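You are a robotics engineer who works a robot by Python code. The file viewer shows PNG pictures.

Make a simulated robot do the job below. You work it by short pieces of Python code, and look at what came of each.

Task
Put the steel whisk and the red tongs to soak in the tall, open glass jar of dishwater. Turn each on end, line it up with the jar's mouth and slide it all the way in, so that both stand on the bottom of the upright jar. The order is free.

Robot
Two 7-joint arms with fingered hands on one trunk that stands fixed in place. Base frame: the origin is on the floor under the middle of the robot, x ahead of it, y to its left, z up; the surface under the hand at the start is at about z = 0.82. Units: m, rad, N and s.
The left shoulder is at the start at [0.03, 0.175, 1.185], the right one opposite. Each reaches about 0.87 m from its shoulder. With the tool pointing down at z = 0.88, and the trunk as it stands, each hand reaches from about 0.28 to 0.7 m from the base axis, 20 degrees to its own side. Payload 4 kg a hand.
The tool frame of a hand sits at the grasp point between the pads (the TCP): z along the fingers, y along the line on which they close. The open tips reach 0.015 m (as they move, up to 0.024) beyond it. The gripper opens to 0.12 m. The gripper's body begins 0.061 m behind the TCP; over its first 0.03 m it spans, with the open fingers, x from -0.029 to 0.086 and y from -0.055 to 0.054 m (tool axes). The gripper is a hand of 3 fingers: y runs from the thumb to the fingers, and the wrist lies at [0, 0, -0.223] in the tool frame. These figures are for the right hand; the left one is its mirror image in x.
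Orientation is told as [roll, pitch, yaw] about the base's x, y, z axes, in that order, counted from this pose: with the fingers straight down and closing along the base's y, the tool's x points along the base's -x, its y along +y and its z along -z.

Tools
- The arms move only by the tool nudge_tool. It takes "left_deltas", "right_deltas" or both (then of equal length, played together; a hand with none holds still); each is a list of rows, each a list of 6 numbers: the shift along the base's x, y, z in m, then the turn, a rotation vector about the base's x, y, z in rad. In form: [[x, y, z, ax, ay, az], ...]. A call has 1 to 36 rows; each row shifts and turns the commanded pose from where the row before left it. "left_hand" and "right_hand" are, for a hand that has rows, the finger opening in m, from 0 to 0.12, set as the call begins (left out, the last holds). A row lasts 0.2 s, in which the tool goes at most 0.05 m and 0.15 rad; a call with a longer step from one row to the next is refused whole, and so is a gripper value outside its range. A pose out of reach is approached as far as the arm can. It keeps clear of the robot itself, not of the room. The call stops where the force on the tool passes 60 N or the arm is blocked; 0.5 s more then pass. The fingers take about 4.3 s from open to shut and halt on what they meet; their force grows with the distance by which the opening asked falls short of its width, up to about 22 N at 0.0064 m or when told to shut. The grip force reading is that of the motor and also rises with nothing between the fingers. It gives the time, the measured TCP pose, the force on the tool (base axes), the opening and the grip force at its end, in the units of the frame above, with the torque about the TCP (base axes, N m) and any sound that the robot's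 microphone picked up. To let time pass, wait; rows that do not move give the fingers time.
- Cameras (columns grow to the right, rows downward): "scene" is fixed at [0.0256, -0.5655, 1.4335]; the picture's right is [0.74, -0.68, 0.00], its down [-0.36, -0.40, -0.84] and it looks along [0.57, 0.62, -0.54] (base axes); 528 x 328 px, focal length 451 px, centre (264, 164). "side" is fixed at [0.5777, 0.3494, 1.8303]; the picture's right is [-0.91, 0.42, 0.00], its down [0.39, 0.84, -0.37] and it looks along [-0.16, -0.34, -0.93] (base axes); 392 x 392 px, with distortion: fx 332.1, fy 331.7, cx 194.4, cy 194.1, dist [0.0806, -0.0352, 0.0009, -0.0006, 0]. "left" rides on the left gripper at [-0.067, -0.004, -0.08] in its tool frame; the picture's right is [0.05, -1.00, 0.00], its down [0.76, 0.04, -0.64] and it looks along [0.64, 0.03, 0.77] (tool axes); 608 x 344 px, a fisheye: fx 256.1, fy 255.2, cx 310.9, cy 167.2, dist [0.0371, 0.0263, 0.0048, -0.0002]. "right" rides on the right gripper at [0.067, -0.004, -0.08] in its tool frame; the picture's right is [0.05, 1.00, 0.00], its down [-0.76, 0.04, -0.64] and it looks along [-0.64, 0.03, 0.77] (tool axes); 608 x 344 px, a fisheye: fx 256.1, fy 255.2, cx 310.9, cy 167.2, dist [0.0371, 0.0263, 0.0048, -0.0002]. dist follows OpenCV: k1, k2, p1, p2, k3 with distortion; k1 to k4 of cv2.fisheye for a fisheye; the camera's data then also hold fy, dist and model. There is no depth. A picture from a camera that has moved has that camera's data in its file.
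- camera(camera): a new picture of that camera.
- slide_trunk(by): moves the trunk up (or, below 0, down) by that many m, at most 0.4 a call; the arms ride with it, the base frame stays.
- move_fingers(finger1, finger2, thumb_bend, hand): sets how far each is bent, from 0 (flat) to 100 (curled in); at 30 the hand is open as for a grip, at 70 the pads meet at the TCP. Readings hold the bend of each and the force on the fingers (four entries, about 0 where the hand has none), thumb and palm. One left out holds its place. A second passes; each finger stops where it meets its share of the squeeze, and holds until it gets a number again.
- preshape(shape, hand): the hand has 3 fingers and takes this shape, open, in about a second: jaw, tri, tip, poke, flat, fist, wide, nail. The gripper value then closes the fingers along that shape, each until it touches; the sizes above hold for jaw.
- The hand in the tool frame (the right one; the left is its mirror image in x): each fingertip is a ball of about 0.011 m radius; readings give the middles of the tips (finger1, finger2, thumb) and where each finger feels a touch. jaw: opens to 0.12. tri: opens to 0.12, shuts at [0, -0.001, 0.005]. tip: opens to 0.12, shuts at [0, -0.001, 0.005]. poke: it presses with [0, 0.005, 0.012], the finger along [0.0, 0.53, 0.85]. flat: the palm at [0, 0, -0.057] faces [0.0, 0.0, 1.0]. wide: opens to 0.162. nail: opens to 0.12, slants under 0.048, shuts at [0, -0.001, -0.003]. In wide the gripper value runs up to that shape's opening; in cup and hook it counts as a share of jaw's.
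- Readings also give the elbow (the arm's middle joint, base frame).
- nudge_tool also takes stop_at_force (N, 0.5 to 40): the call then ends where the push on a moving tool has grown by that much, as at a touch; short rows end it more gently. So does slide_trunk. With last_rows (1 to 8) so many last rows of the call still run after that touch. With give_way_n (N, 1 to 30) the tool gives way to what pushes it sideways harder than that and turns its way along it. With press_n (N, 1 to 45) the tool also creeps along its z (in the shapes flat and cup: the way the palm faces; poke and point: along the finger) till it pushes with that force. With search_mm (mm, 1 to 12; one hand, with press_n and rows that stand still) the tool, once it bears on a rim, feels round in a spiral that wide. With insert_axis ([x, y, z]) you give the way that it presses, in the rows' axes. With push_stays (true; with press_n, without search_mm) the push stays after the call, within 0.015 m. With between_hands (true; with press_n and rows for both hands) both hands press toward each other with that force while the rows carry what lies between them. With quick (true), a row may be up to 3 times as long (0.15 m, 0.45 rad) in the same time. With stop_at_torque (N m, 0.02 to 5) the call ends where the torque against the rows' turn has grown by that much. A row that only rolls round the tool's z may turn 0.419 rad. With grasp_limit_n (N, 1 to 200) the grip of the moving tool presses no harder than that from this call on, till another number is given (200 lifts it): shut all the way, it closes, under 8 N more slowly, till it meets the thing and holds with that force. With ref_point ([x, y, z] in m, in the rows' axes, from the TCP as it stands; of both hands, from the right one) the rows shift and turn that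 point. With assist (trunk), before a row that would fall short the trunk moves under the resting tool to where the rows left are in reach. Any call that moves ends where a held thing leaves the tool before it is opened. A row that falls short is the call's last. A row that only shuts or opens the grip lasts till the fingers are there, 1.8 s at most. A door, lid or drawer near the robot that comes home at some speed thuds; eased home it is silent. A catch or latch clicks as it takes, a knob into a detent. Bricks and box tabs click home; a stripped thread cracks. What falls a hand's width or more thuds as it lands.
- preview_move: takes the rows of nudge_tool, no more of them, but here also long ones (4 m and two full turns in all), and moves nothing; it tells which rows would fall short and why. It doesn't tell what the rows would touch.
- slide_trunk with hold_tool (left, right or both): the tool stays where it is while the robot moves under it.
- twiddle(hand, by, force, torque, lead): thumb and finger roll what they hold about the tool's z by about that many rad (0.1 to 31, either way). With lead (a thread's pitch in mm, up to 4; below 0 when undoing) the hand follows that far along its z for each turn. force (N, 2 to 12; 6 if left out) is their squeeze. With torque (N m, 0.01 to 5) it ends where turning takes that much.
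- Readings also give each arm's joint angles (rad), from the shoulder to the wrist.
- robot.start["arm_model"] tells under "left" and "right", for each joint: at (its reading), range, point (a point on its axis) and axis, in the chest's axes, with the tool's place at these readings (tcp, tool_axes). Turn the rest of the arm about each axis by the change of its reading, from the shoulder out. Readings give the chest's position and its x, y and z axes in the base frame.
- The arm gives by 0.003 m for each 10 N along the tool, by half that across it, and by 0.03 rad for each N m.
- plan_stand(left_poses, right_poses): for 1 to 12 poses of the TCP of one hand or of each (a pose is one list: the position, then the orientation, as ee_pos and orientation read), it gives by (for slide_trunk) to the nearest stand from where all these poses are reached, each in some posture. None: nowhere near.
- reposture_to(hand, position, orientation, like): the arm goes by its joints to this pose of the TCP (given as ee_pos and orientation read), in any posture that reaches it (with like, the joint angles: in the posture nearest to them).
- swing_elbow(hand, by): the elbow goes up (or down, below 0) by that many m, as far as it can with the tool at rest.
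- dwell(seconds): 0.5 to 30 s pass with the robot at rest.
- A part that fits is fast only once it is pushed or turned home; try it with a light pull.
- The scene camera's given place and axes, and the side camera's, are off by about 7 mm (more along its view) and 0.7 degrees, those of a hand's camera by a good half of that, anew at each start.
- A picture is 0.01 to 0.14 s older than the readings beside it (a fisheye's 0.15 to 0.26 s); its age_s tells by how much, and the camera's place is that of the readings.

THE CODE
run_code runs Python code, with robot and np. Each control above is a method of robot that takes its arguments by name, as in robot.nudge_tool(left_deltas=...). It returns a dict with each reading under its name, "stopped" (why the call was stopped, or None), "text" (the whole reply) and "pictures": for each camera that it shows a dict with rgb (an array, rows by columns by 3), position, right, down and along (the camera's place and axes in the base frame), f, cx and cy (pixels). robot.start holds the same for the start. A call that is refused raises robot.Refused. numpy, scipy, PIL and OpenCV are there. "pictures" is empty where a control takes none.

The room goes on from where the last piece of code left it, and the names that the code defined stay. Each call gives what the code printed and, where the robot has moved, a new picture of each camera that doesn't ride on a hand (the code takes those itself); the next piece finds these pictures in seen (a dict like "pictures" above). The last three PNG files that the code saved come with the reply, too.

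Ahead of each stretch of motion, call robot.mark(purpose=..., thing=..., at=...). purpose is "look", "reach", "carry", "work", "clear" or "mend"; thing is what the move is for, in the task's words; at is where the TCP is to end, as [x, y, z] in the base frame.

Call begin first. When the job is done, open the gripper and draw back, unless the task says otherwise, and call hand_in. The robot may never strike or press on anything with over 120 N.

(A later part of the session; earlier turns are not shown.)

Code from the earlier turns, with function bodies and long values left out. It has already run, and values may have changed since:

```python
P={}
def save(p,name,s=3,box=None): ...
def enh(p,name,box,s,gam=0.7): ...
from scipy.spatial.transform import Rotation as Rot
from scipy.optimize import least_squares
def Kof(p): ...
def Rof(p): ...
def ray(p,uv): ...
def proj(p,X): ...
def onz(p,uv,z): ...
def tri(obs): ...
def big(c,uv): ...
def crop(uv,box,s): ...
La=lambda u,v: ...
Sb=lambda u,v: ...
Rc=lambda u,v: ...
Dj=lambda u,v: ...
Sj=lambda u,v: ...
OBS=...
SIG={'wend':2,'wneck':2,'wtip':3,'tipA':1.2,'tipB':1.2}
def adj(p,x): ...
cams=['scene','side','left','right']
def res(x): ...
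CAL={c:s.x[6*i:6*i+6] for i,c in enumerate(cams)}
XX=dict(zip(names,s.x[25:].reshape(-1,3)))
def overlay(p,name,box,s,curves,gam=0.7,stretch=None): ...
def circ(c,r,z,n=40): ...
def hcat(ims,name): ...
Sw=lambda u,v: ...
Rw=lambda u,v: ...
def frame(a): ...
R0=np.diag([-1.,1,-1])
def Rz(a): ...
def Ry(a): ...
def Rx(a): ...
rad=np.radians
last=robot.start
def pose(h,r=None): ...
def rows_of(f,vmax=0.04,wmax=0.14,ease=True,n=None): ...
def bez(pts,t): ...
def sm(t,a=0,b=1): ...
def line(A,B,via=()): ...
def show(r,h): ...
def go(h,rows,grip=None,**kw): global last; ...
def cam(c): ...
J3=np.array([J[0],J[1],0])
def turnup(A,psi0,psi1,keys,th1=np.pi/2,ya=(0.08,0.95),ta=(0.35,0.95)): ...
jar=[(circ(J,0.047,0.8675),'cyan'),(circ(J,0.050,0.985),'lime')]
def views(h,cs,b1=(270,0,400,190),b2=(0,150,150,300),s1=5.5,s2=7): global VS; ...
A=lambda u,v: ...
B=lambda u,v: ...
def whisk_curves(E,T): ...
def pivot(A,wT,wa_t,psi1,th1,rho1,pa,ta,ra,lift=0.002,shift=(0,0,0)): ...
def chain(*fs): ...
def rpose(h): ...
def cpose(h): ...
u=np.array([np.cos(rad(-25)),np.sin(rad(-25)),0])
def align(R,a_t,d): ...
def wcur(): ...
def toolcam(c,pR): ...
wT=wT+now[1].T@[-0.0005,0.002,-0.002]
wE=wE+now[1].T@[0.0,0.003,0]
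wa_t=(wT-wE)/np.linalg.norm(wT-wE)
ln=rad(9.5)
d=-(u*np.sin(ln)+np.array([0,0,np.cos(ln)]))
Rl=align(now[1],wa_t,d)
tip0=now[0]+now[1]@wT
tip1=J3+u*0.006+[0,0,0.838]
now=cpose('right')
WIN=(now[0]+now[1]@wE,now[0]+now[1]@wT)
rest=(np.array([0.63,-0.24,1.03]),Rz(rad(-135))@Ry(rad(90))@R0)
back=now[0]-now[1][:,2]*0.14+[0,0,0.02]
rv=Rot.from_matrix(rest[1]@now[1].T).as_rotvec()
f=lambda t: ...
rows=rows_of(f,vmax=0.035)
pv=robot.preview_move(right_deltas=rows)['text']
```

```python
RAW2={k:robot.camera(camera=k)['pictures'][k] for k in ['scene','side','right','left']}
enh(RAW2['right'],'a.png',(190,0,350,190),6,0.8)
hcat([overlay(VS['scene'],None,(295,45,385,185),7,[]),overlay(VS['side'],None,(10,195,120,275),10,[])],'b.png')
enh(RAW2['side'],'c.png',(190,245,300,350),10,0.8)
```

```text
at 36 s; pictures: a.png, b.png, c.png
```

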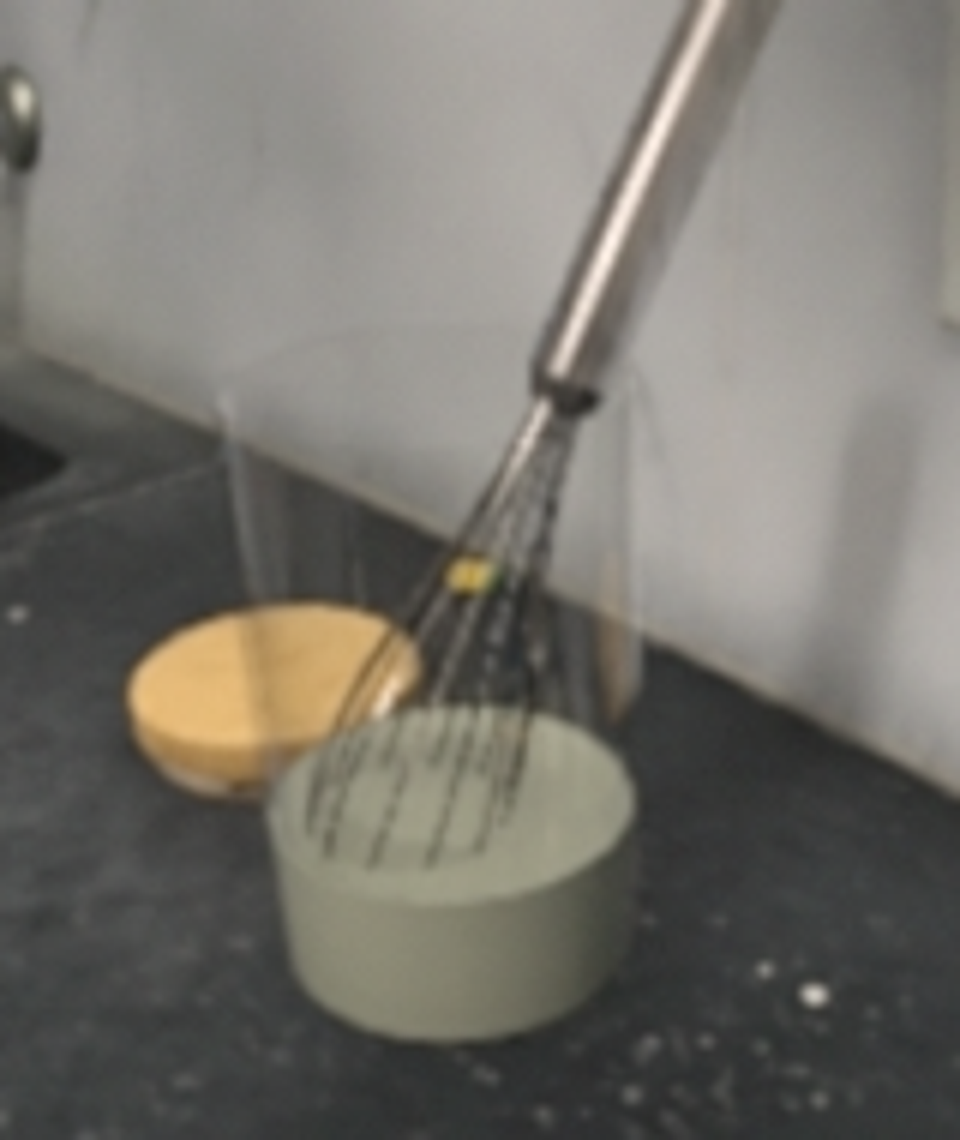

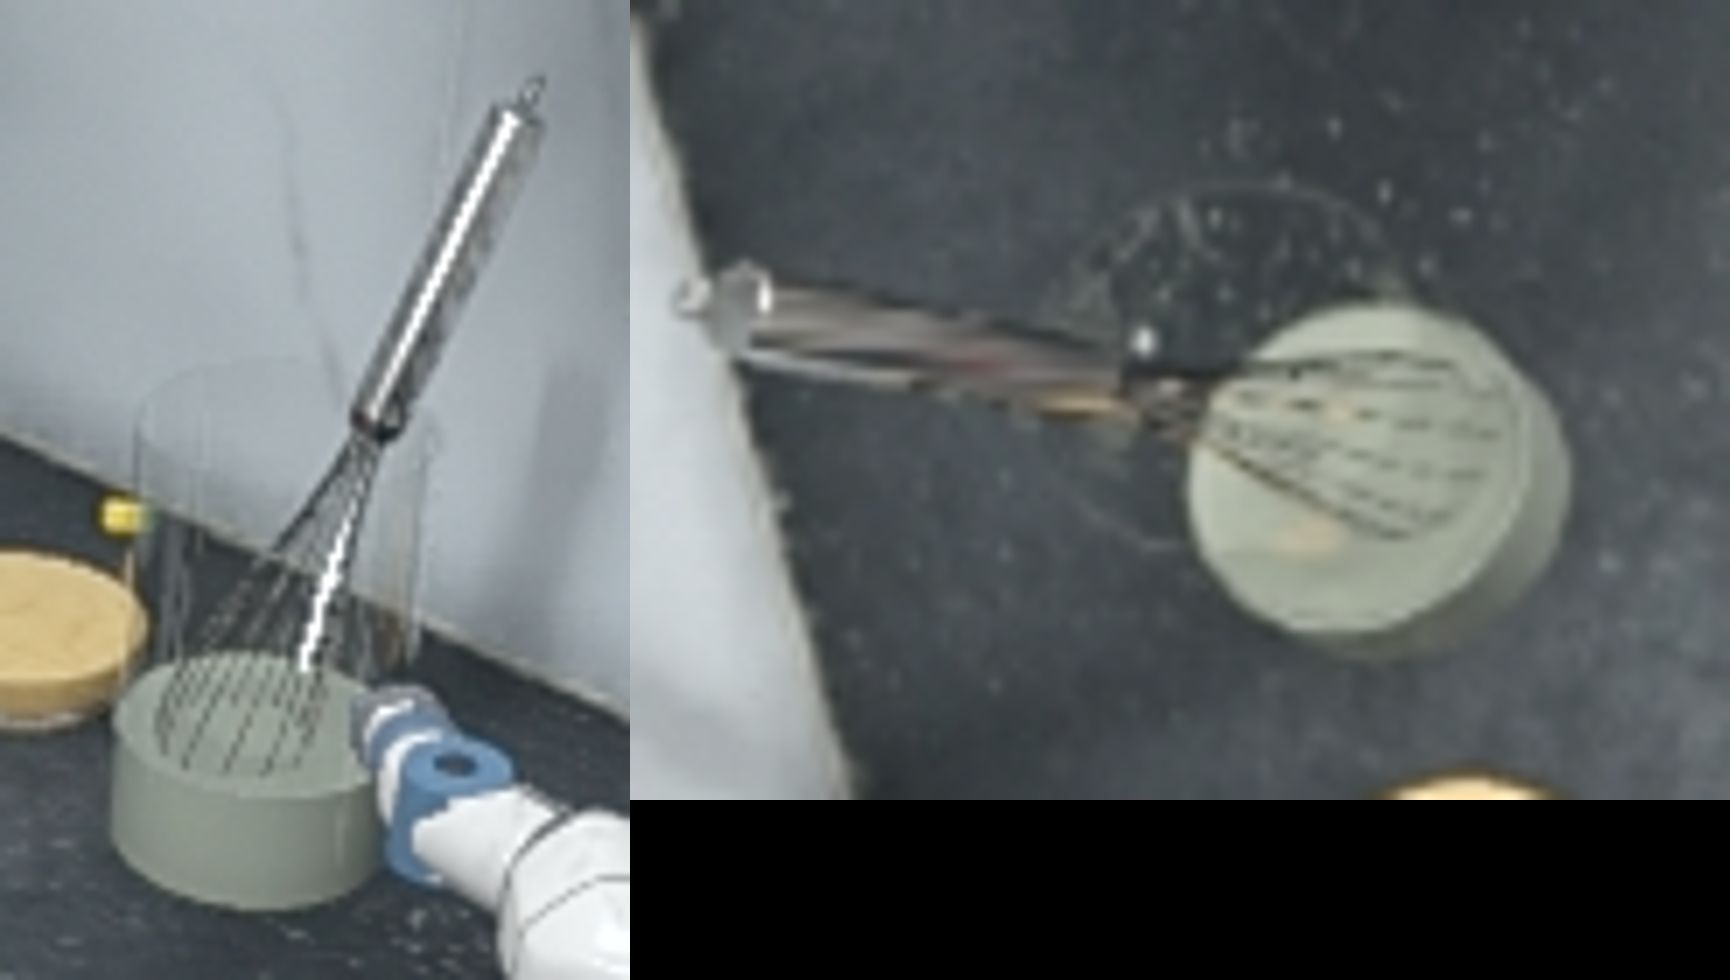

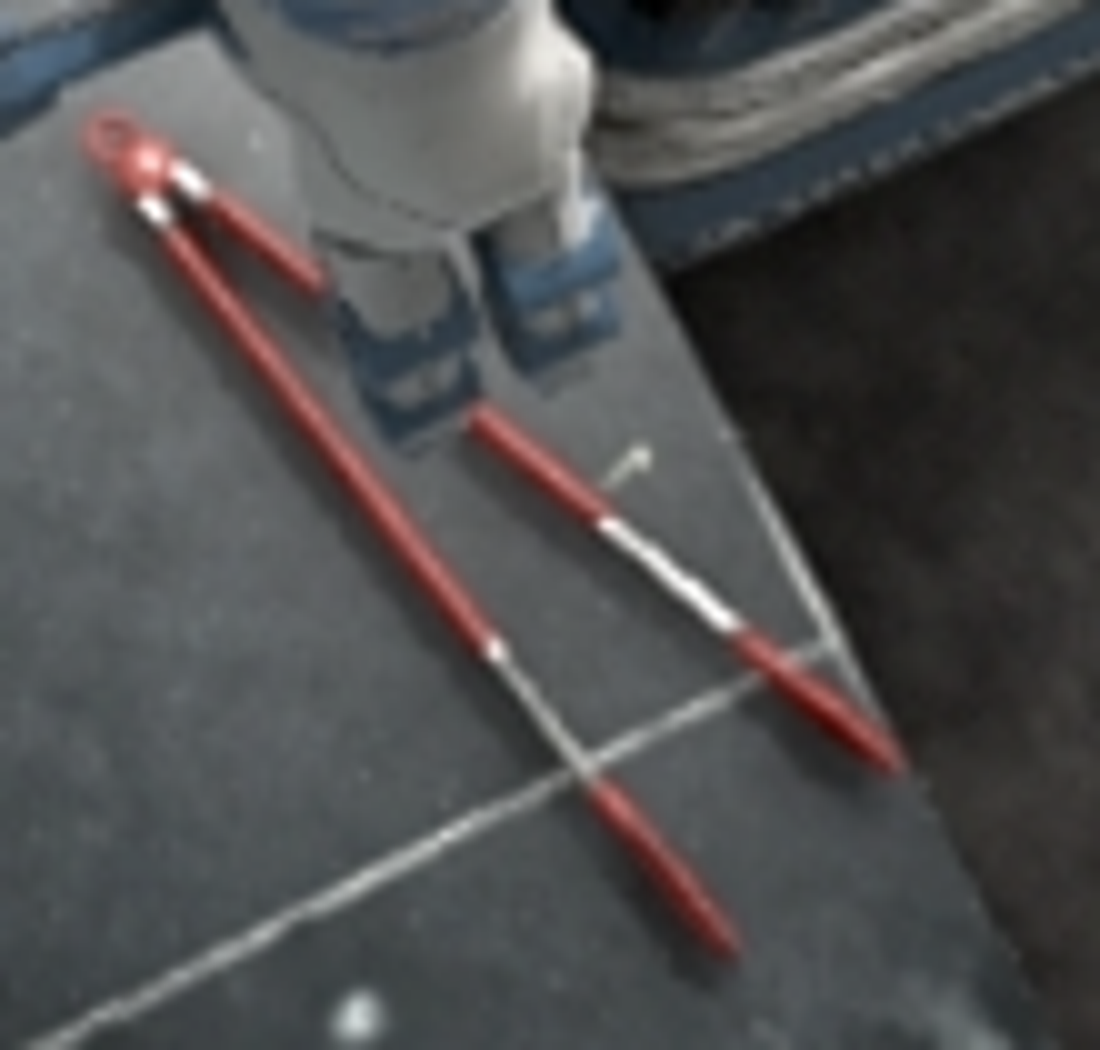

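```python
PICS={c:(P[c],c) for c in cams}; PICS['r2']=(RAW2['right'],'right')
R2=lambda u,v:crop((u,v),(190,0),6); S2=lambda u,v:crop((u,v),(295,45),7); D2=lambda u,v:crop((u-630,v),(10,195),10)
OBS['sA']['r2']=R2(815,994); OBS['sA2']['r2']=R2(766,970); OBS['sC']['r2']=R2(18,614); OBS['water']['r2']=R2(454,803)
OBS['sB']['r2']=big('right',(197,477)); OBS['sF']['r2']=big('right',(230,309)); OBS['ring']['r2']=big('right',(201,432))
OBS['jn']={'scene':S2(378,420),'side':D2(1110,378),'r2':R2(567,385)}
OBS['je']={'scene':S2(519,113),'side':D2(735,303)}
OBS['jb']={'scene':S2(236,724),'side':D2(1425,447),'r2':R2(410,812)}
SIG.update({'jn':1.5,'je':1,'jb':1.5})
def BA():
    global CAL,XX,ZT
    names=list(OBS); hp=[k for k in PICS if PICS[k][1] in('left','right')]
    X0=np.array([tri([(adj(PICS[c][0],CAL[PICS[c][1]]),uv) for c,uv in OBS[n].items()])[0] for n in names]); m=25+6*len(hp)
    def camsof(x):
        return {k:adj(p,x[6*cams.index(c):6*cams.index(c)+6]+(x[25+6*hp.index(k):31+6*hp.index(k)] if k in hp else 0)) for k,(p,c) in PICS.items()}
    def res(x):
        Qq=camsof(x); X=x[m:].reshape(-1,3); r=[]
        for n,Xn in zip(names,X):
            for c,uv in OBS[n].items(): r+=list((proj(Qq[c],Xn)[0]-uv)/SIG.get(n,0.5))
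            if n[0]=='s': r.append((Xn[2]-x[24])/0.0005)
        for i,c in enumerate(cams):
            k=1 if i<2 else 0.55
            r+=list(x[6*i:6*i+3]/(np.array([0.004,0.004,0.006])*k))+list(x[6*i+3:6*i+6]/(0.008*k))
        r.append((x[24]-0.8203)/0.001)
        r+=list((x[25:m].reshape(-1,6)/[0.001,0.001,0.001,0.003,0.003,0.003]).ravel())
        return np.array(r)
    s=least_squares(res,np.r_[np.concatenate([CAL[c] for c in cams]),0.82,np.zeros(6*len(hp)),X0.ravel()],loss='soft_l1',x_scale=0.01)
    CAL={c:s.x[6*i:6*i+6] for i,c in enumerate(cams)}; XX=dict(zip(names,s.x[m:].reshape(-1,3))); ZT=s.x[24]
    print(s.cost,s.x[:24].reshape(4,6),ZT,s.x[25:m].reshape(-1,6)); return camsof(s.x)
QQ=BA()
for n in XX: print(n,XX[n],{c:np.round(proj(QQ[c],XX[n])[0]-uv,1).tolist() for c,uv in OBS[n].items()})
d=XX['je']-XX['jb']; print('az',np.degrees(np.arctan2(d[1],d[0])),'lean',np.degrees(np.arccos(d[2]/np.linalg.norm(d))),'tip',XX['je']-d/np.linalg.norm(d)*0.272)
```

```text
15.583089691032544 [[-0.001   0.0045 -0.0112 -0.0133  0.008  -0.0015]
 [-0.0001 -0.0009  0.0011  0.0026  0.001  -0.0016]
 [ 0.0012  0.     -0.0011  0.0003  0.0054  0.0028]
 [-0.0001  0.0001  0.0041 -0.0059  0.0001  0.0016]] 0.8202999917240342 [[ 0.0002  0.     -0.0001  0.0002  0.0019  0.0012]
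 [ 0.0001  0.0001 -0.0002 -0.0012  0.0004 -0.0004]
 [-0.0001 -0.0001  0.0005 -0.0006 -0.0004  0.0012]]
sA [ 0.8302 -0.0886  0.8203] {'scene': [0.2, -0.1], 'side': [0.1, -0.0], 'right': [0.1, 0.1], 'r2': [-0.0, 0.1]}
sA2 [ 0.828  -0.0718  0.8202] {'scene': [0.1, -0.4], 'side': [0.1, -0.0], 'right': [-0.1, -0.1], 'r2': [-0.1, -0.0]}
sB [0.4628 0.1529 0.8204] {'scene': [0.0, 0.1], 'right': [0.0, -0.1], 'left': [-0.0, 0.1], 'r2': [0.2, -0.0]}
sC [0.7678 0.3015 0.8204] {'scene': [0.4, 0.0], 'side': [0.1, 0.2], 'r2': [-0.1, 0.3]}
sD [ 0.6602 -0.3083  0.8203] {'scene': [-0.0, -0.0], 'right': [-0.0, 0.0]}
sE [0.5559 0.0623 0.8203] {'scene': [0.1, -0.1], 'right': [-0.0, -0.1], 'side': [-0.0, 0.1]}
sF [0.5167 0.4217 0.8203] {'scene': [0.2, -0.1], 'side': [-0.0, 0.3], 'left': [0.1, -0.0], 'r2': [-0.4, 0.1]}
sG [0.3763 0.3259 0.8203] {'scene': [0.1, -0.0], 'side': [0.1, 0.1], 'left': [0.1, 0.0]}
sH [0.3503 0.3928 0.8203] {'scene': [-0.3, -0.1], 'side': [-0.1, -0.4], 'left': [-0.2, -0.2]}
ring [0.4775 0.1814 0.8364] {'scene': [-0.0, 0.0], 'side': [-0.1, 0.1], 'left': [-0.0, 0.7], 'right': [-0.4, -0.0], 'r2': [0.2, -0.6]}
pivot [0.4735 0.1943 0.8499] {'scene': [-0.3, 0.4], 'side': [0.1, -0.1], 'left': [0.1, -0.3], 'right': [0.2, 0.1]}
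tipA [0.4182 0.4489 0.8405] {'scene': [0.3, -0.3], 'side': [0.7, 0.3], 'left': [0.4, -0.1]}
tipB [0.3545 0.4268 0.8406] {'scene': [0.2, -0.1], 'side': [0.2, 0.3], 'left': [0.3, 0.0]}
gA [0.4425 0.3541 0.8417] {'scene': [-0.5, -0.0], 'side': [-0.3, -0.0], 'left': [0.0, -0.1]}
gB [0.3975 0.3373 0.8427] {'scene': [0.2, 0.1], 'side': [-0.0, -0.2], 'left': [-0.2, 0.1]}
wend [ 0.4592 -0.3139  0.8327] {'scene': [-0.9, 0.3], 'right': [-0.1, -0.4], 'left': [1.2, -1.6]}
wneck [ 0.53   -0.2328  0.8431] {'scene': [-0.6, 0.8], 'right': [0.5, -0.2], 'left': [1.7, -0.6]}
wtip [ 0.6408 -0.1141  0.8463] {'scene': [-0.1, 0.1], 'right': [0.1, -0.0], 'side': [-0.2, -0.1]}
water [ 0.7734 -0.0043  0.8672] {'scene': [-0.1, 0.2], 'side': [0.3, -0.1], 'right': [0.1, 0.3], 'r2': [0.2, 0.1]}
jn [ 0.8034 -0.016   0.9793] {'scene': [-0.5, -0.1], 'side': [-1.1, -0.4], 'r2': [-0.2, 0.3]}
je [ 0.8474 -0.026   1.0761] {'scene': [-0.0, 0.0], 'side': [-0.0, -0.0]}
jb [ 0.7582 -0.0044  0.8718] {'scene': [-0.7, 1.1], 'side': [-1.9, -0.4], 'r2': [-0.2, -0.4]}
az -13.585108383170578 lean 24.202650778333226 tip [0.7391 0.0002 0.828 ]
at 36 s; pictures: none, as the robot has not moved
```

```python
J=XX['water'][:2].copy(); J3=np.r_[J,0]; jar=[(circ(J,0.047,0.8672),'cyan'),(circ(J,0.050,0.986),'lime')]
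d=XX['je']-XX['jb']; d/=np.linalg.norm(d); WIN=(XX['je'].copy(),XX['je']-d*0.274)
tm=(XX['tipA']+XX['tipB'])/2; td=tm-XX['pivot']; psiT=np.arctan2(td[1],td[0]); LT=np.linalg.norm(td[:2]); print(np.degrees(psiT),LT)
T0=(np.r_[XX['pivot'][:2],0.8358],Rz(psiT)@Ry(-0.008))   # tongs frame: x to the tips, y across the arms
for n in ['tipA','tipB','gA','gB','ring']: print(n,T0[1].T@(XX[n]-T0[0]))
for n,uv in [('sA',La(1210,180)),('sB',La(1238,260)),('tA',La(280,497)),('tB',La(425,737))]: print(n,T0[1].T@(onz(QQ['left'],uv,0.842)-T0[0]))
TS=np.array([0.0,0.02,0.10,0.16,0.205,0.215,0.228,0.24,0.25,0.256,0.2595])
TY=np.interp(TS,[0,0.02,0.16,0.205,0.2595],[0.005,0.0075,0.024,0.029,0.0337]); TW=np.array([0.01,0.01,0.01,0.008,0.006,0.013,0.0165,0.0165,0.013,0.008,0.0])
def tongs_pts(n=40):
    s=np.r_[np.linspace(0,0.2,n//2),np.linspace(0.205,0.2595,n//2)]
    return np.concatenate([np.c_[s,a*np.interp(s,TS,TY),b*np.interp(s,TS,TW)] for a in(1,-1) for b in (1,-1)])
def tongs_curves(T): return [(T[0]+tongs_pts()@T[1].T,'yellow')]
GT=T0[0]+T0[1][:,0]*0.053; RgT=Rz(psiT-np.pi)@R0; print(GT)
robot.mark(purpose='reach',thing='red tongs',at=[float(GT[0]),float(GT[1]),0.839])
go('left',rows_of(line(cpose('left'),(np.r_[GT[:2],0.885],RgT))),grip=0.06)
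c=cam('left'); overlay(c,'a.png',(0,0,608,344),2.5,tongs_curves(T0))
overlay(QQ['scene'],'b.png',(80,125,200,195),12,tongs_curves(T0))
```

```text
109.68058023053374 0.25867978552683785
tipA [ 0.2584 -0.0337  0.0026]
tipB [0.259  0.0337 0.0027]
gA [ 0.161  -0.0246  0.0046]
gB [0.1602 0.0233 0.0057]
ring [-0.0135  0.0006  0.0007]
sA [ 0.0174 -0.0078  0.0061]
sB [0.0183 0.0077 0.0061]
tA [ 0.2029 -0.0295  0.0046]
tB [0.2039 0.0281 0.0046]
[0.4556 0.2442 0.8362]
t 38.4 stopped None
  left_ee_pos [0.4537, 0.2469, 0.8848]
  left_orientation [-0.004, 0.002, -1.23]
  left_ft_force [0.7, 0.0, -0.3]
  left_moment [0.0, 0.03, 0.02]
  left_finger_gap 0.0607
  left_finger_force 0.0
  left_shape jaw
  left_bend [50.0, 50.0, 50.0]
  left_finger forces [0.1, 0.1, 0.0, 0.0, 0.0, 0.0]
  left_fingertips [[-0.0153, 0.0402, 0.0052], [0.0153, 0.0409, 0.0046], [0.0, -0.0425, 0.0018]]
  left_joint angles [0.269, 0.794, 0.065, 1.873, -0.812, 0.548, 0.834]
  left_elbow [0.2819, 0.3094, 1.3588]
at 38 s; pictures: scene, side, a.png, b.png
```

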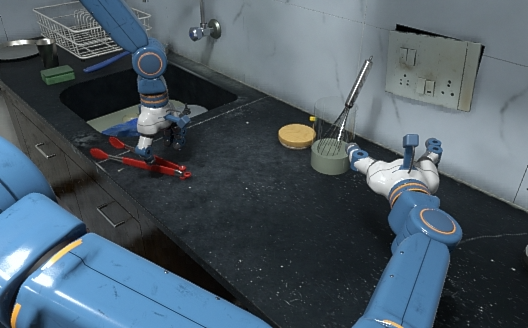

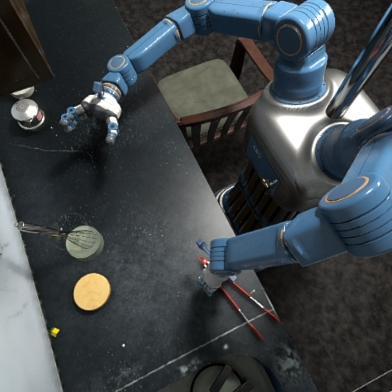

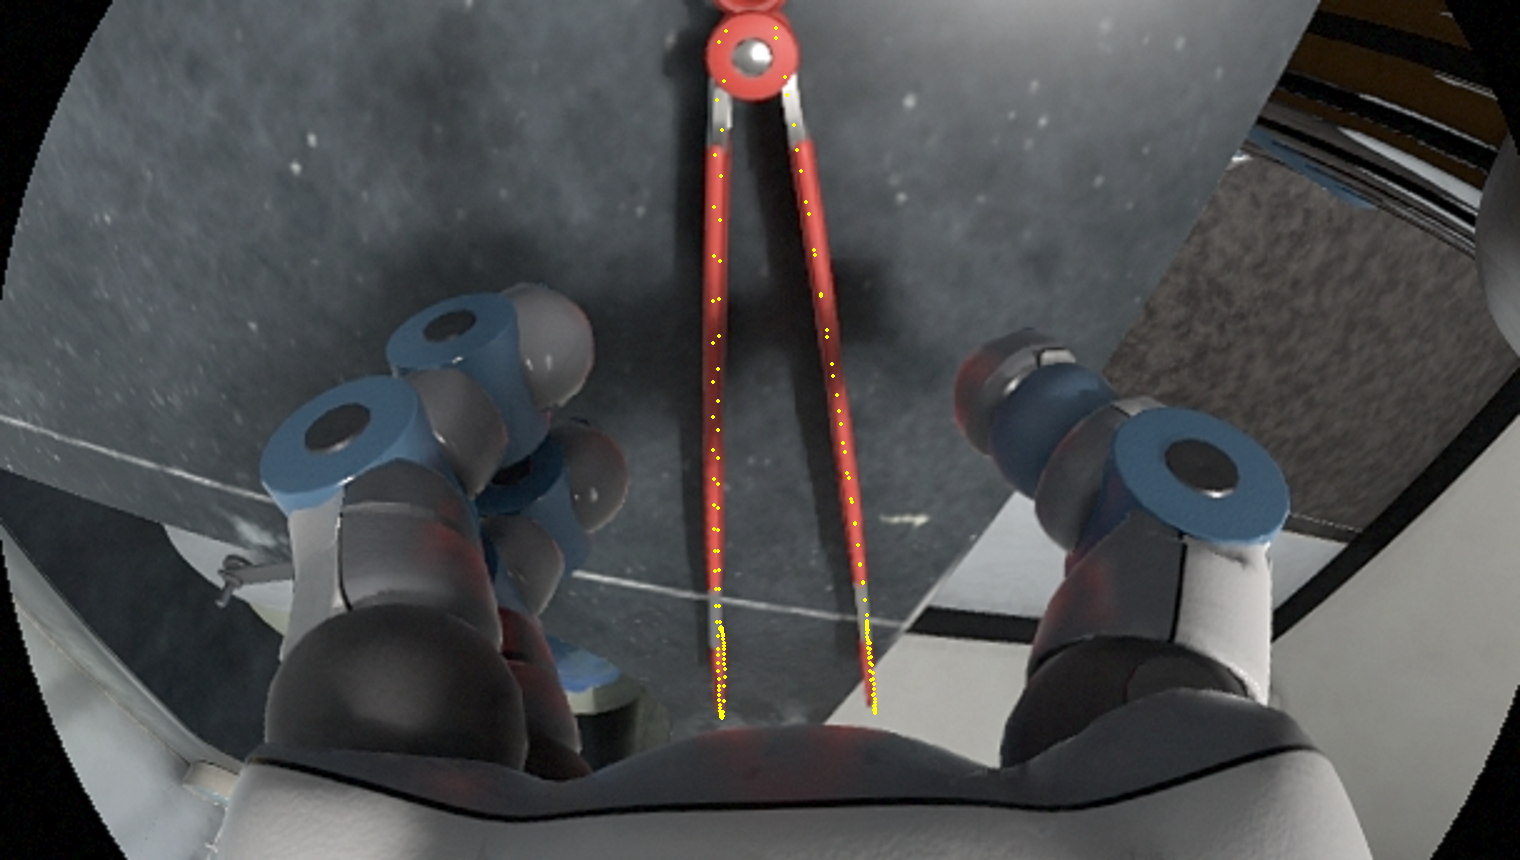

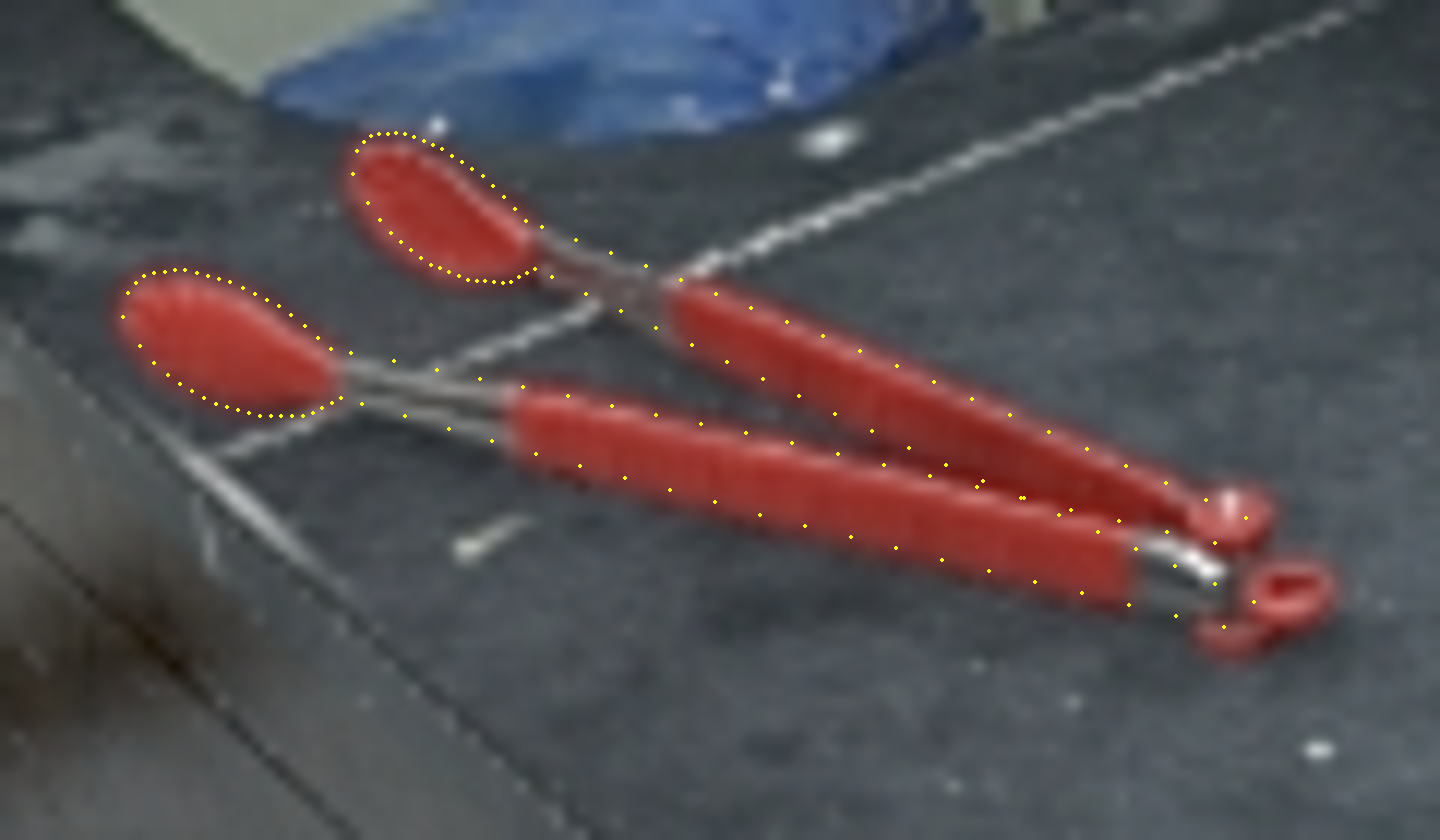

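```python
RgT=Rz(psiT-rad(6)-np.pi)@R0
go('left',rows_of(line(cpose('left'),(np.r_[GT[:2]+RgT[:2,1]*0.0005,0.8388],RgT)),vmax=0.016))
print(cpose('left')[0])
go('left',[[0,0,0,0,0,0]],grip=0.0)
c=cam('left'); overlay(c,'a.png',(0,0,608,344),2.5,tongs_curves(T0))
hcat([overlay(cam('scene'),None,(80,115,210,195),7,tongs_curves(T0)),overlay(cam('side'),None,(190,245,300,350),7,tongs_curves(T0))],'b.png')
```

```text
t 39.5 stopped None
  left_ee_pos [0.4581, 0.2453, 0.8403]
  left_orientation [0.003, -0.001, -1.324]
  left_ft_force [-0.1, -0.3, -0.7]
  left_moment [-0.03, 0.0, -0.03]
  left_finger_gap 0.0607
  left_finger_force 0.0
  left_shape jaw
  left_bend [50.0, 50.0, 50.0]
  left_finger forces [0.1, 0.0, 0.1, 0.1, 0.0, 0.0]
  left_fingertips [[-0.0153, 0.0402, 0.0052], [0.0153, 0.0409, 0.0046], [0.0, -0.0425, 0.0018]]
  left_joint angles [0.267, 0.908, 0.023, 1.827, -0.881, 0.468, 0.799]
  left_elbow [0.3051, 0.3045, 1.3249]
[0.4569 0.2455 0.8385]
t 41.8 stopped None
  left_ee_pos [0.458, 0.2451, 0.8402]
  left_orientation [0.003, -0.001, -1.324]
  left_ft_force [0.4, -0.1, -0.1]
  left_mean force [0.14, 0.07, 0.11]
  left_moment [-0.04, -0.02, -0.02]
  left_finger_gap 0.0224
  left_finger_force 21.7
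  left_shape jaw
  left_bend [73.0, 73.0, 65.0]
  left_finger forces [5.1, 5.1, 0.0, 0.0, 10.1, 0.0]
  left_fingertips [[-0.0153, 0.0168, 0.0023], [0.0148, 0.017, 0.0019], [0.0009, -0.0146, -0.0007]]
  left_touch [[-0.0165, 0.0089, 0.0007], [0.0142, 0.0094, 0.0009], [-0.0004, -0.006, 0.0002]]
  left_joint angles [0.265, 0.908, 0.021, 1.829, -0.881, 0.468, 0.799]
  left_elbow [0.3051, 0.3045, 1.3249]
at 42 s; pictures: scene, side, a.png, b.png
```

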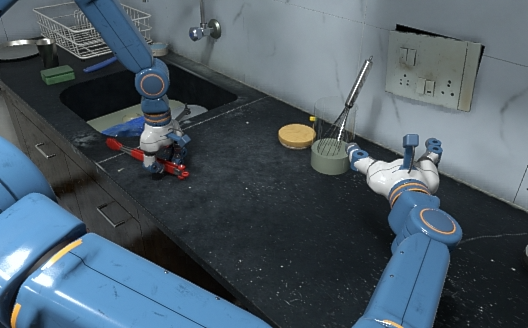

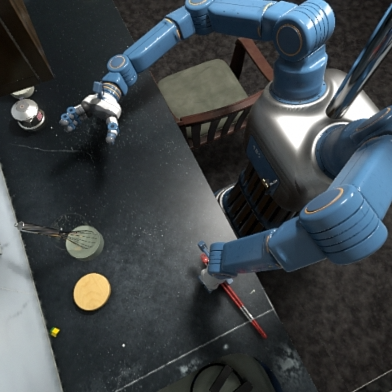

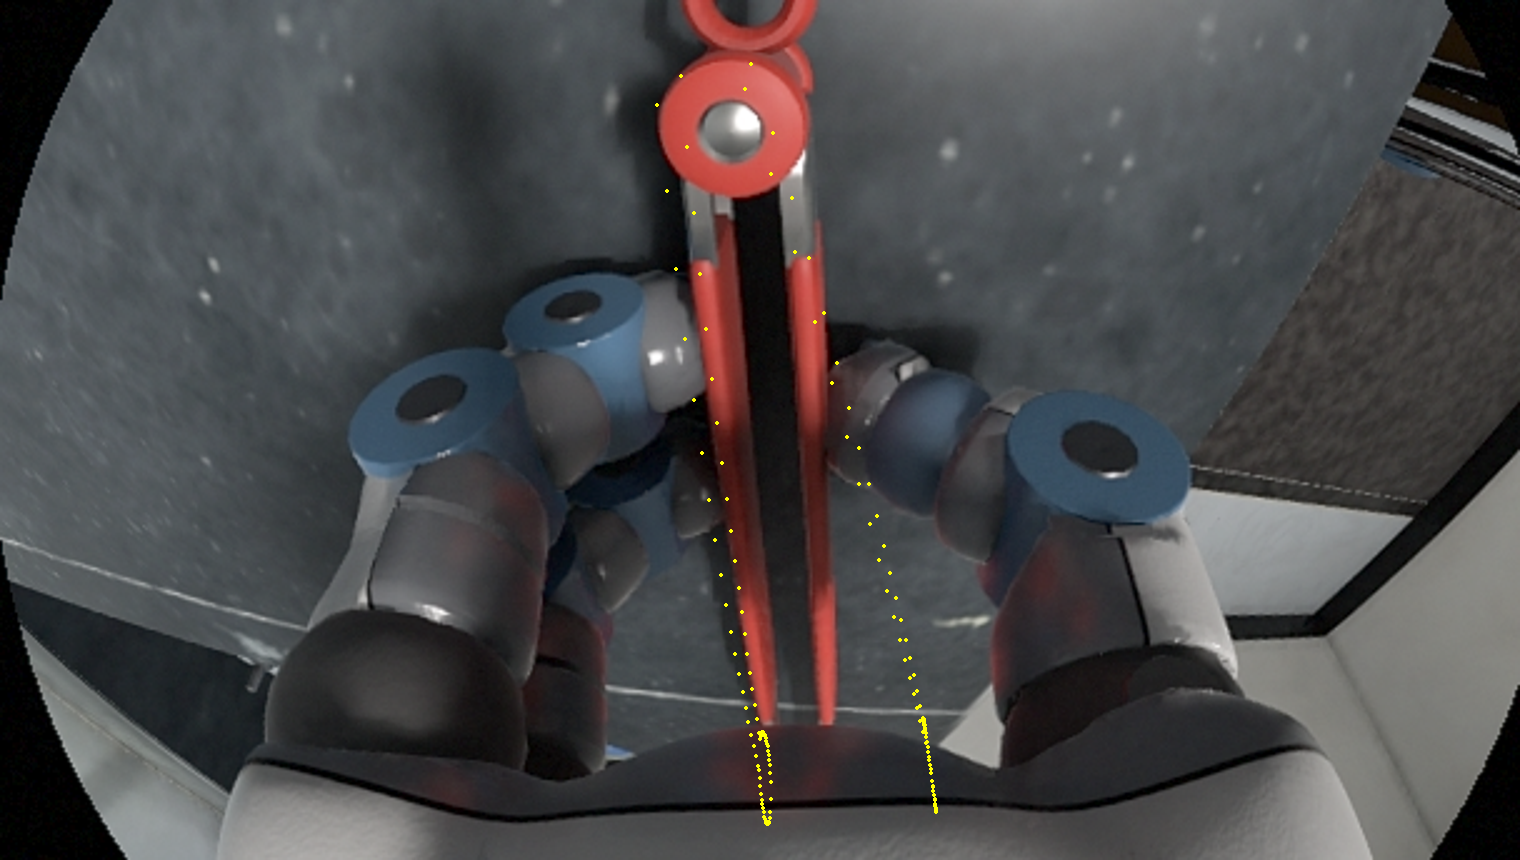

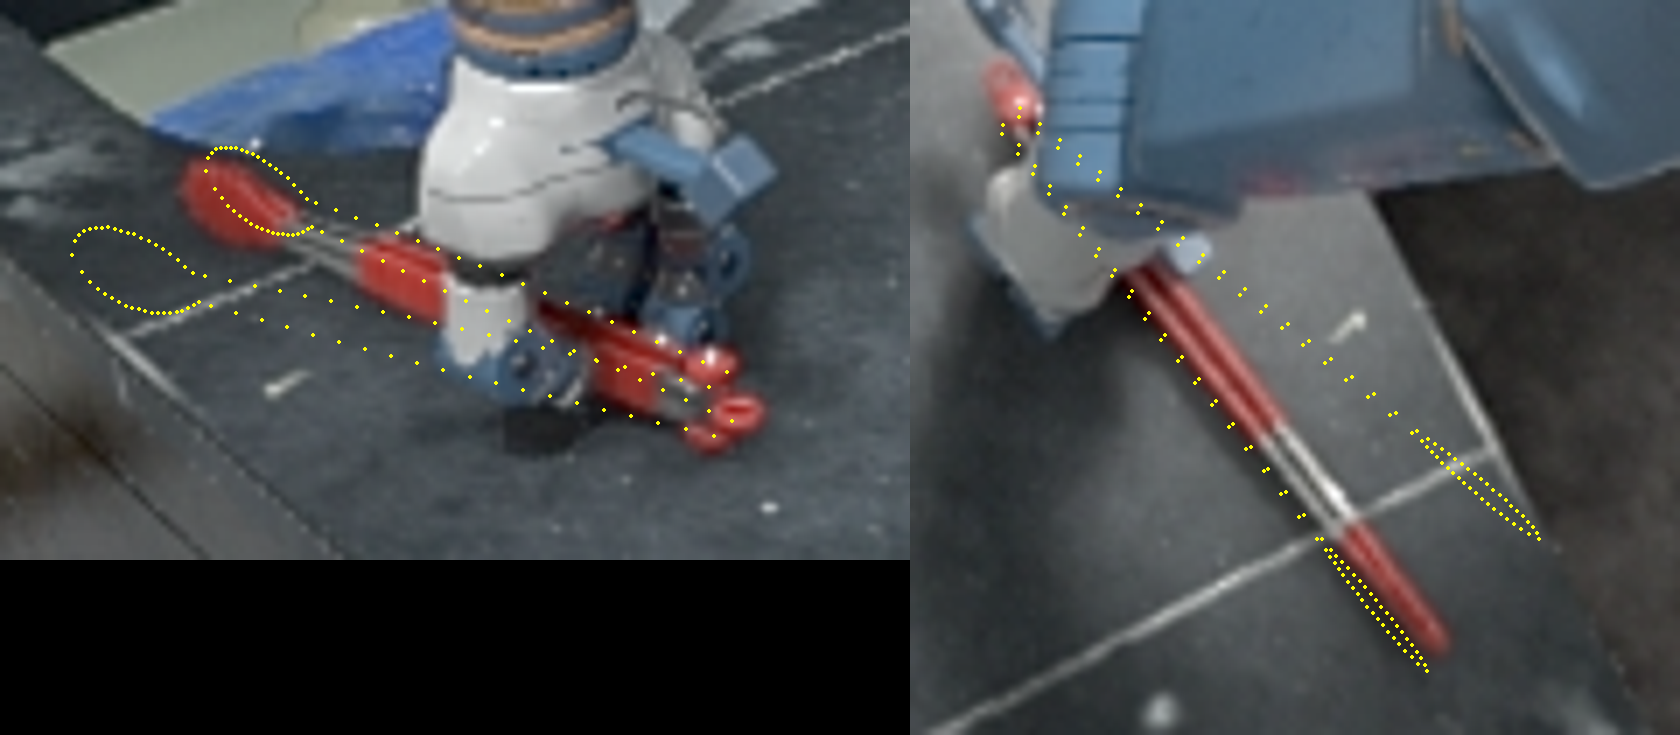

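```python
cs_,cd_=cam('scene'),cam('side'); gpic=c
tip=onz(cd_,crop((1445-910,654),(190,245),7),0.837); print(tip,tri([(cd_,crop((1445-910,654),(190,245),7)),(cs_,crop((188,170),(80,115),7))]))
pv_,e=tri([(c,big('left',(731,131))),(cs_,crop((711,358),(80,115),7)),(cd_,crop((1018-910,100),(190,245),7))]); print(pv_,e)
A0=cpose('left'); piv=pv_-[0,0,0.0145]
tP=A0[1].T@(piv-A0[0]); tT=A0[1].T@(tip-A0[0]); print(tP,tT,np.linalg.norm(tT-tP))
TYo=TY.copy(); TY=np.interp(TS,[0,0.02,0.2595],[0.005,0.0055,0.002])
def tframe(pR):
    p,R=pR; a=R@(tT-tP); a/=np.linalg.norm(a); y=R[:,1]-a*(R[:,1]@a); y/=np.linalg.norm(y)
    return p+R@tP,np.c_[a,y,np.cross(a,y)]
def tw(pR):
    T=tframe(pR); return T[0]+tongs_pts(80)@T[1].T
a0=A0[1]@(tT-tP); psi0=np.arctan2(a0[1],a0[0]); low0=tw(A0)[:,2].min(); print(np.degrees(psi0),low0)
def fL(t):
    R=Rz(psi0+(rad(135)-psi0)*sm(t,0.2,1))@Ry(rad(90)*t)@Rz(-psi0)@A0[1]
    xy=A0[0][:2]+np.array([0.09,-0.02])*t**2.5+np.array([0,0.01])*t
    z=low0+0.004*t+0.04*max(0,(t-0.7)/0.3)**2-tw((np.zeros(3),R))[:,2].min()
    return np.r_[xy,z],R
for t in np.linspace(0,1,11):
    p,R=fL(t); print(round(t,1),p,'tip',p+R@tT,'wrist',p+R@[0,0,-0.223])
rows=rows_of(fL,vmax=0.025,wmax=0.11); print(len(rows),robot.preview_move(left_deltas=rows)['text'])
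```

```text
[0.4084 0.448  0.837 ] (array([0.4097, 0.4472, 0.8428]), array([0.0004, 0.0004]))
[0.4697 0.1923 0.8579] [0.0021 0.0013 0.0011]
[-0.0545 -0.0004 -0.005 ] [0.2084 0.0021 0.0017] 0.26297975025641407
103.47939662005851 0.8210601345706707
0.0 [0.4569 0.2453 0.8385] tip [0.4084 0.448  0.837 ] wrist [0.4561 0.2449 1.0615]
0.1 [0.4572 0.2463 0.8676] tip [0.4093 0.4462 0.8335] wrist [0.4483 0.2798 1.0879]
0.2 [0.4585 0.247  0.8956] tip [0.4125 0.4393 0.8298] wrist [0.4417 0.3136 1.1078]
0.3 [0.4613 0.2473 0.9234] tip [0.414  0.4262 0.8275] wrist [0.4347 0.3448 1.1222]
0.4 [0.466  0.2473 0.9487] tip [0.4131 0.4065 0.825 ] wrist [0.4239 0.3712 1.1293]
0.5 [0.4728 0.2468 0.9718] tip [0.4146 0.381  0.8234] wrist [0.4093 0.391  1.1297]
0.6 [0.482  0.2457 0.9915] tip [0.4228 0.3516 0.822 ] wrist [0.3932 0.4026 1.1228]
0.7 [0.4938 0.2441 1.0073] tip [0.4403 0.3206 0.821 ] wrist [0.3791 0.4063 1.1088]
0.8 [0.5084 0.2419 1.024 ] tip [0.4679 0.2901 0.8254] wrist [0.3713 0.4036 1.0932]
0.9 [0.526 0.239 1.045] tip [0.5046 0.2615 0.839 ] wrist [0.3735 0.3977 1.0802]
1.0 [0.5469 0.2353 1.07  ] tip [0.548  0.2343 0.8616] wrist [0.3886 0.3924 1.0702]
17 every row is in reach
left fingertips at the last pose, as now bent (base frame): [[0.559, 0.245, 1.088], [0.559, 0.245, 1.058], [0.534, 0.225, 1.072]]
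at 42 s; pictures: scene, side
```

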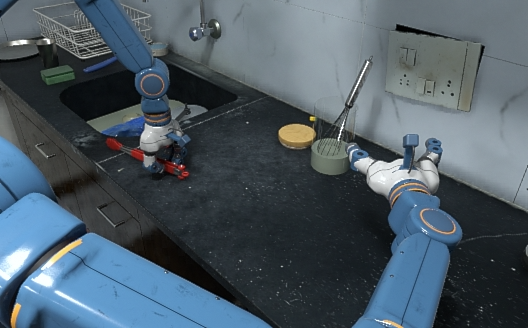

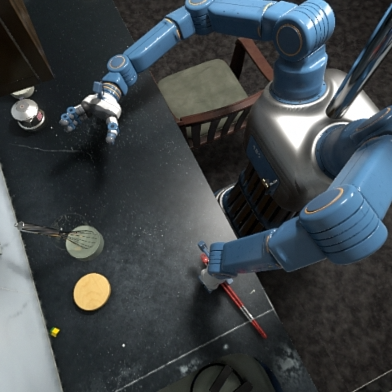

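```python
tP=np.array([-0.0515,0.0005,-0.0005])
def fL(t):
    R=Rz(psi0+(rad(135)-psi0)*sm(t,0.2,1))@Ry(rad(90)*t)@Rz(-psi0)@A0[1]
    xy=A0[0][:2]+np.array([0.09,-0.02])*t**2.5+np.array([0,0.01])*t
    z=low0+0.009*t+0.035*max(0,(t-0.65)/0.35)**2-tw((np.zeros(3),R))[:,2].min()
    return np.r_[xy,z],R
low0=tw(A0)[:,2].min()
rows=rows_of(fL,vmax=0.022,wmax=0.10)
nn=np.array([np.cos(rad(56)),np.sin(rad(56)),0])
robot.mark(purpose='carry',thing='red tongs',at=list(map(float,J3+nn*0.031+[0,0,1.034])))
go('left',rows)
def tcur():
    pR=cpose('left'); print('pose',pR[0],'tip',pR[0]+pR[1]@tT); return tongs_curves(tframe(pR))
views('left',tcur(),b1=(110,0,260,170),b2=(120,220,260,350),s1=6)
```

```text
t 46.7 stopped None
  left_ee_pos [0.546, 0.2332, 1.074]
  left_orientation [-1.412, -1.559, 0.627]
  left_ft_force [-0.1, -0.3, -1.9]
  left_moment [-0.02, 0.03, 0.02]
  left_finger_gap 0.0176
  left_finger_force 22.0
  left_shape jaw
  left_bend [73.0, 73.0, 66.0]
  left_finger forces [8.3, 5.6, 0.0, 0.0, 14.2, 0.0]
  left_fingertips [[-0.0144, 0.0157, 0.0032], [0.0156, 0.0158, 0.0032], [0.001, -0.0145, 0.0017]]
  left_touch [[-0.0162, 0.0076, 0.0016], [0.0152, 0.0069, 0.0015], [0.0, -0.0065, 0.0008]]
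  left_joint angles [1.471, 1.44, 1.379, 1.894, -0.044, 0.339, -0.216]
  left_elbow [0.0979, 0.4926, 1.1087]
pose [0.5473 0.2326 1.0729] tip [0.548  0.2319 0.8645]
at 47 s; pictures: scene, side, a.png, b.png
```

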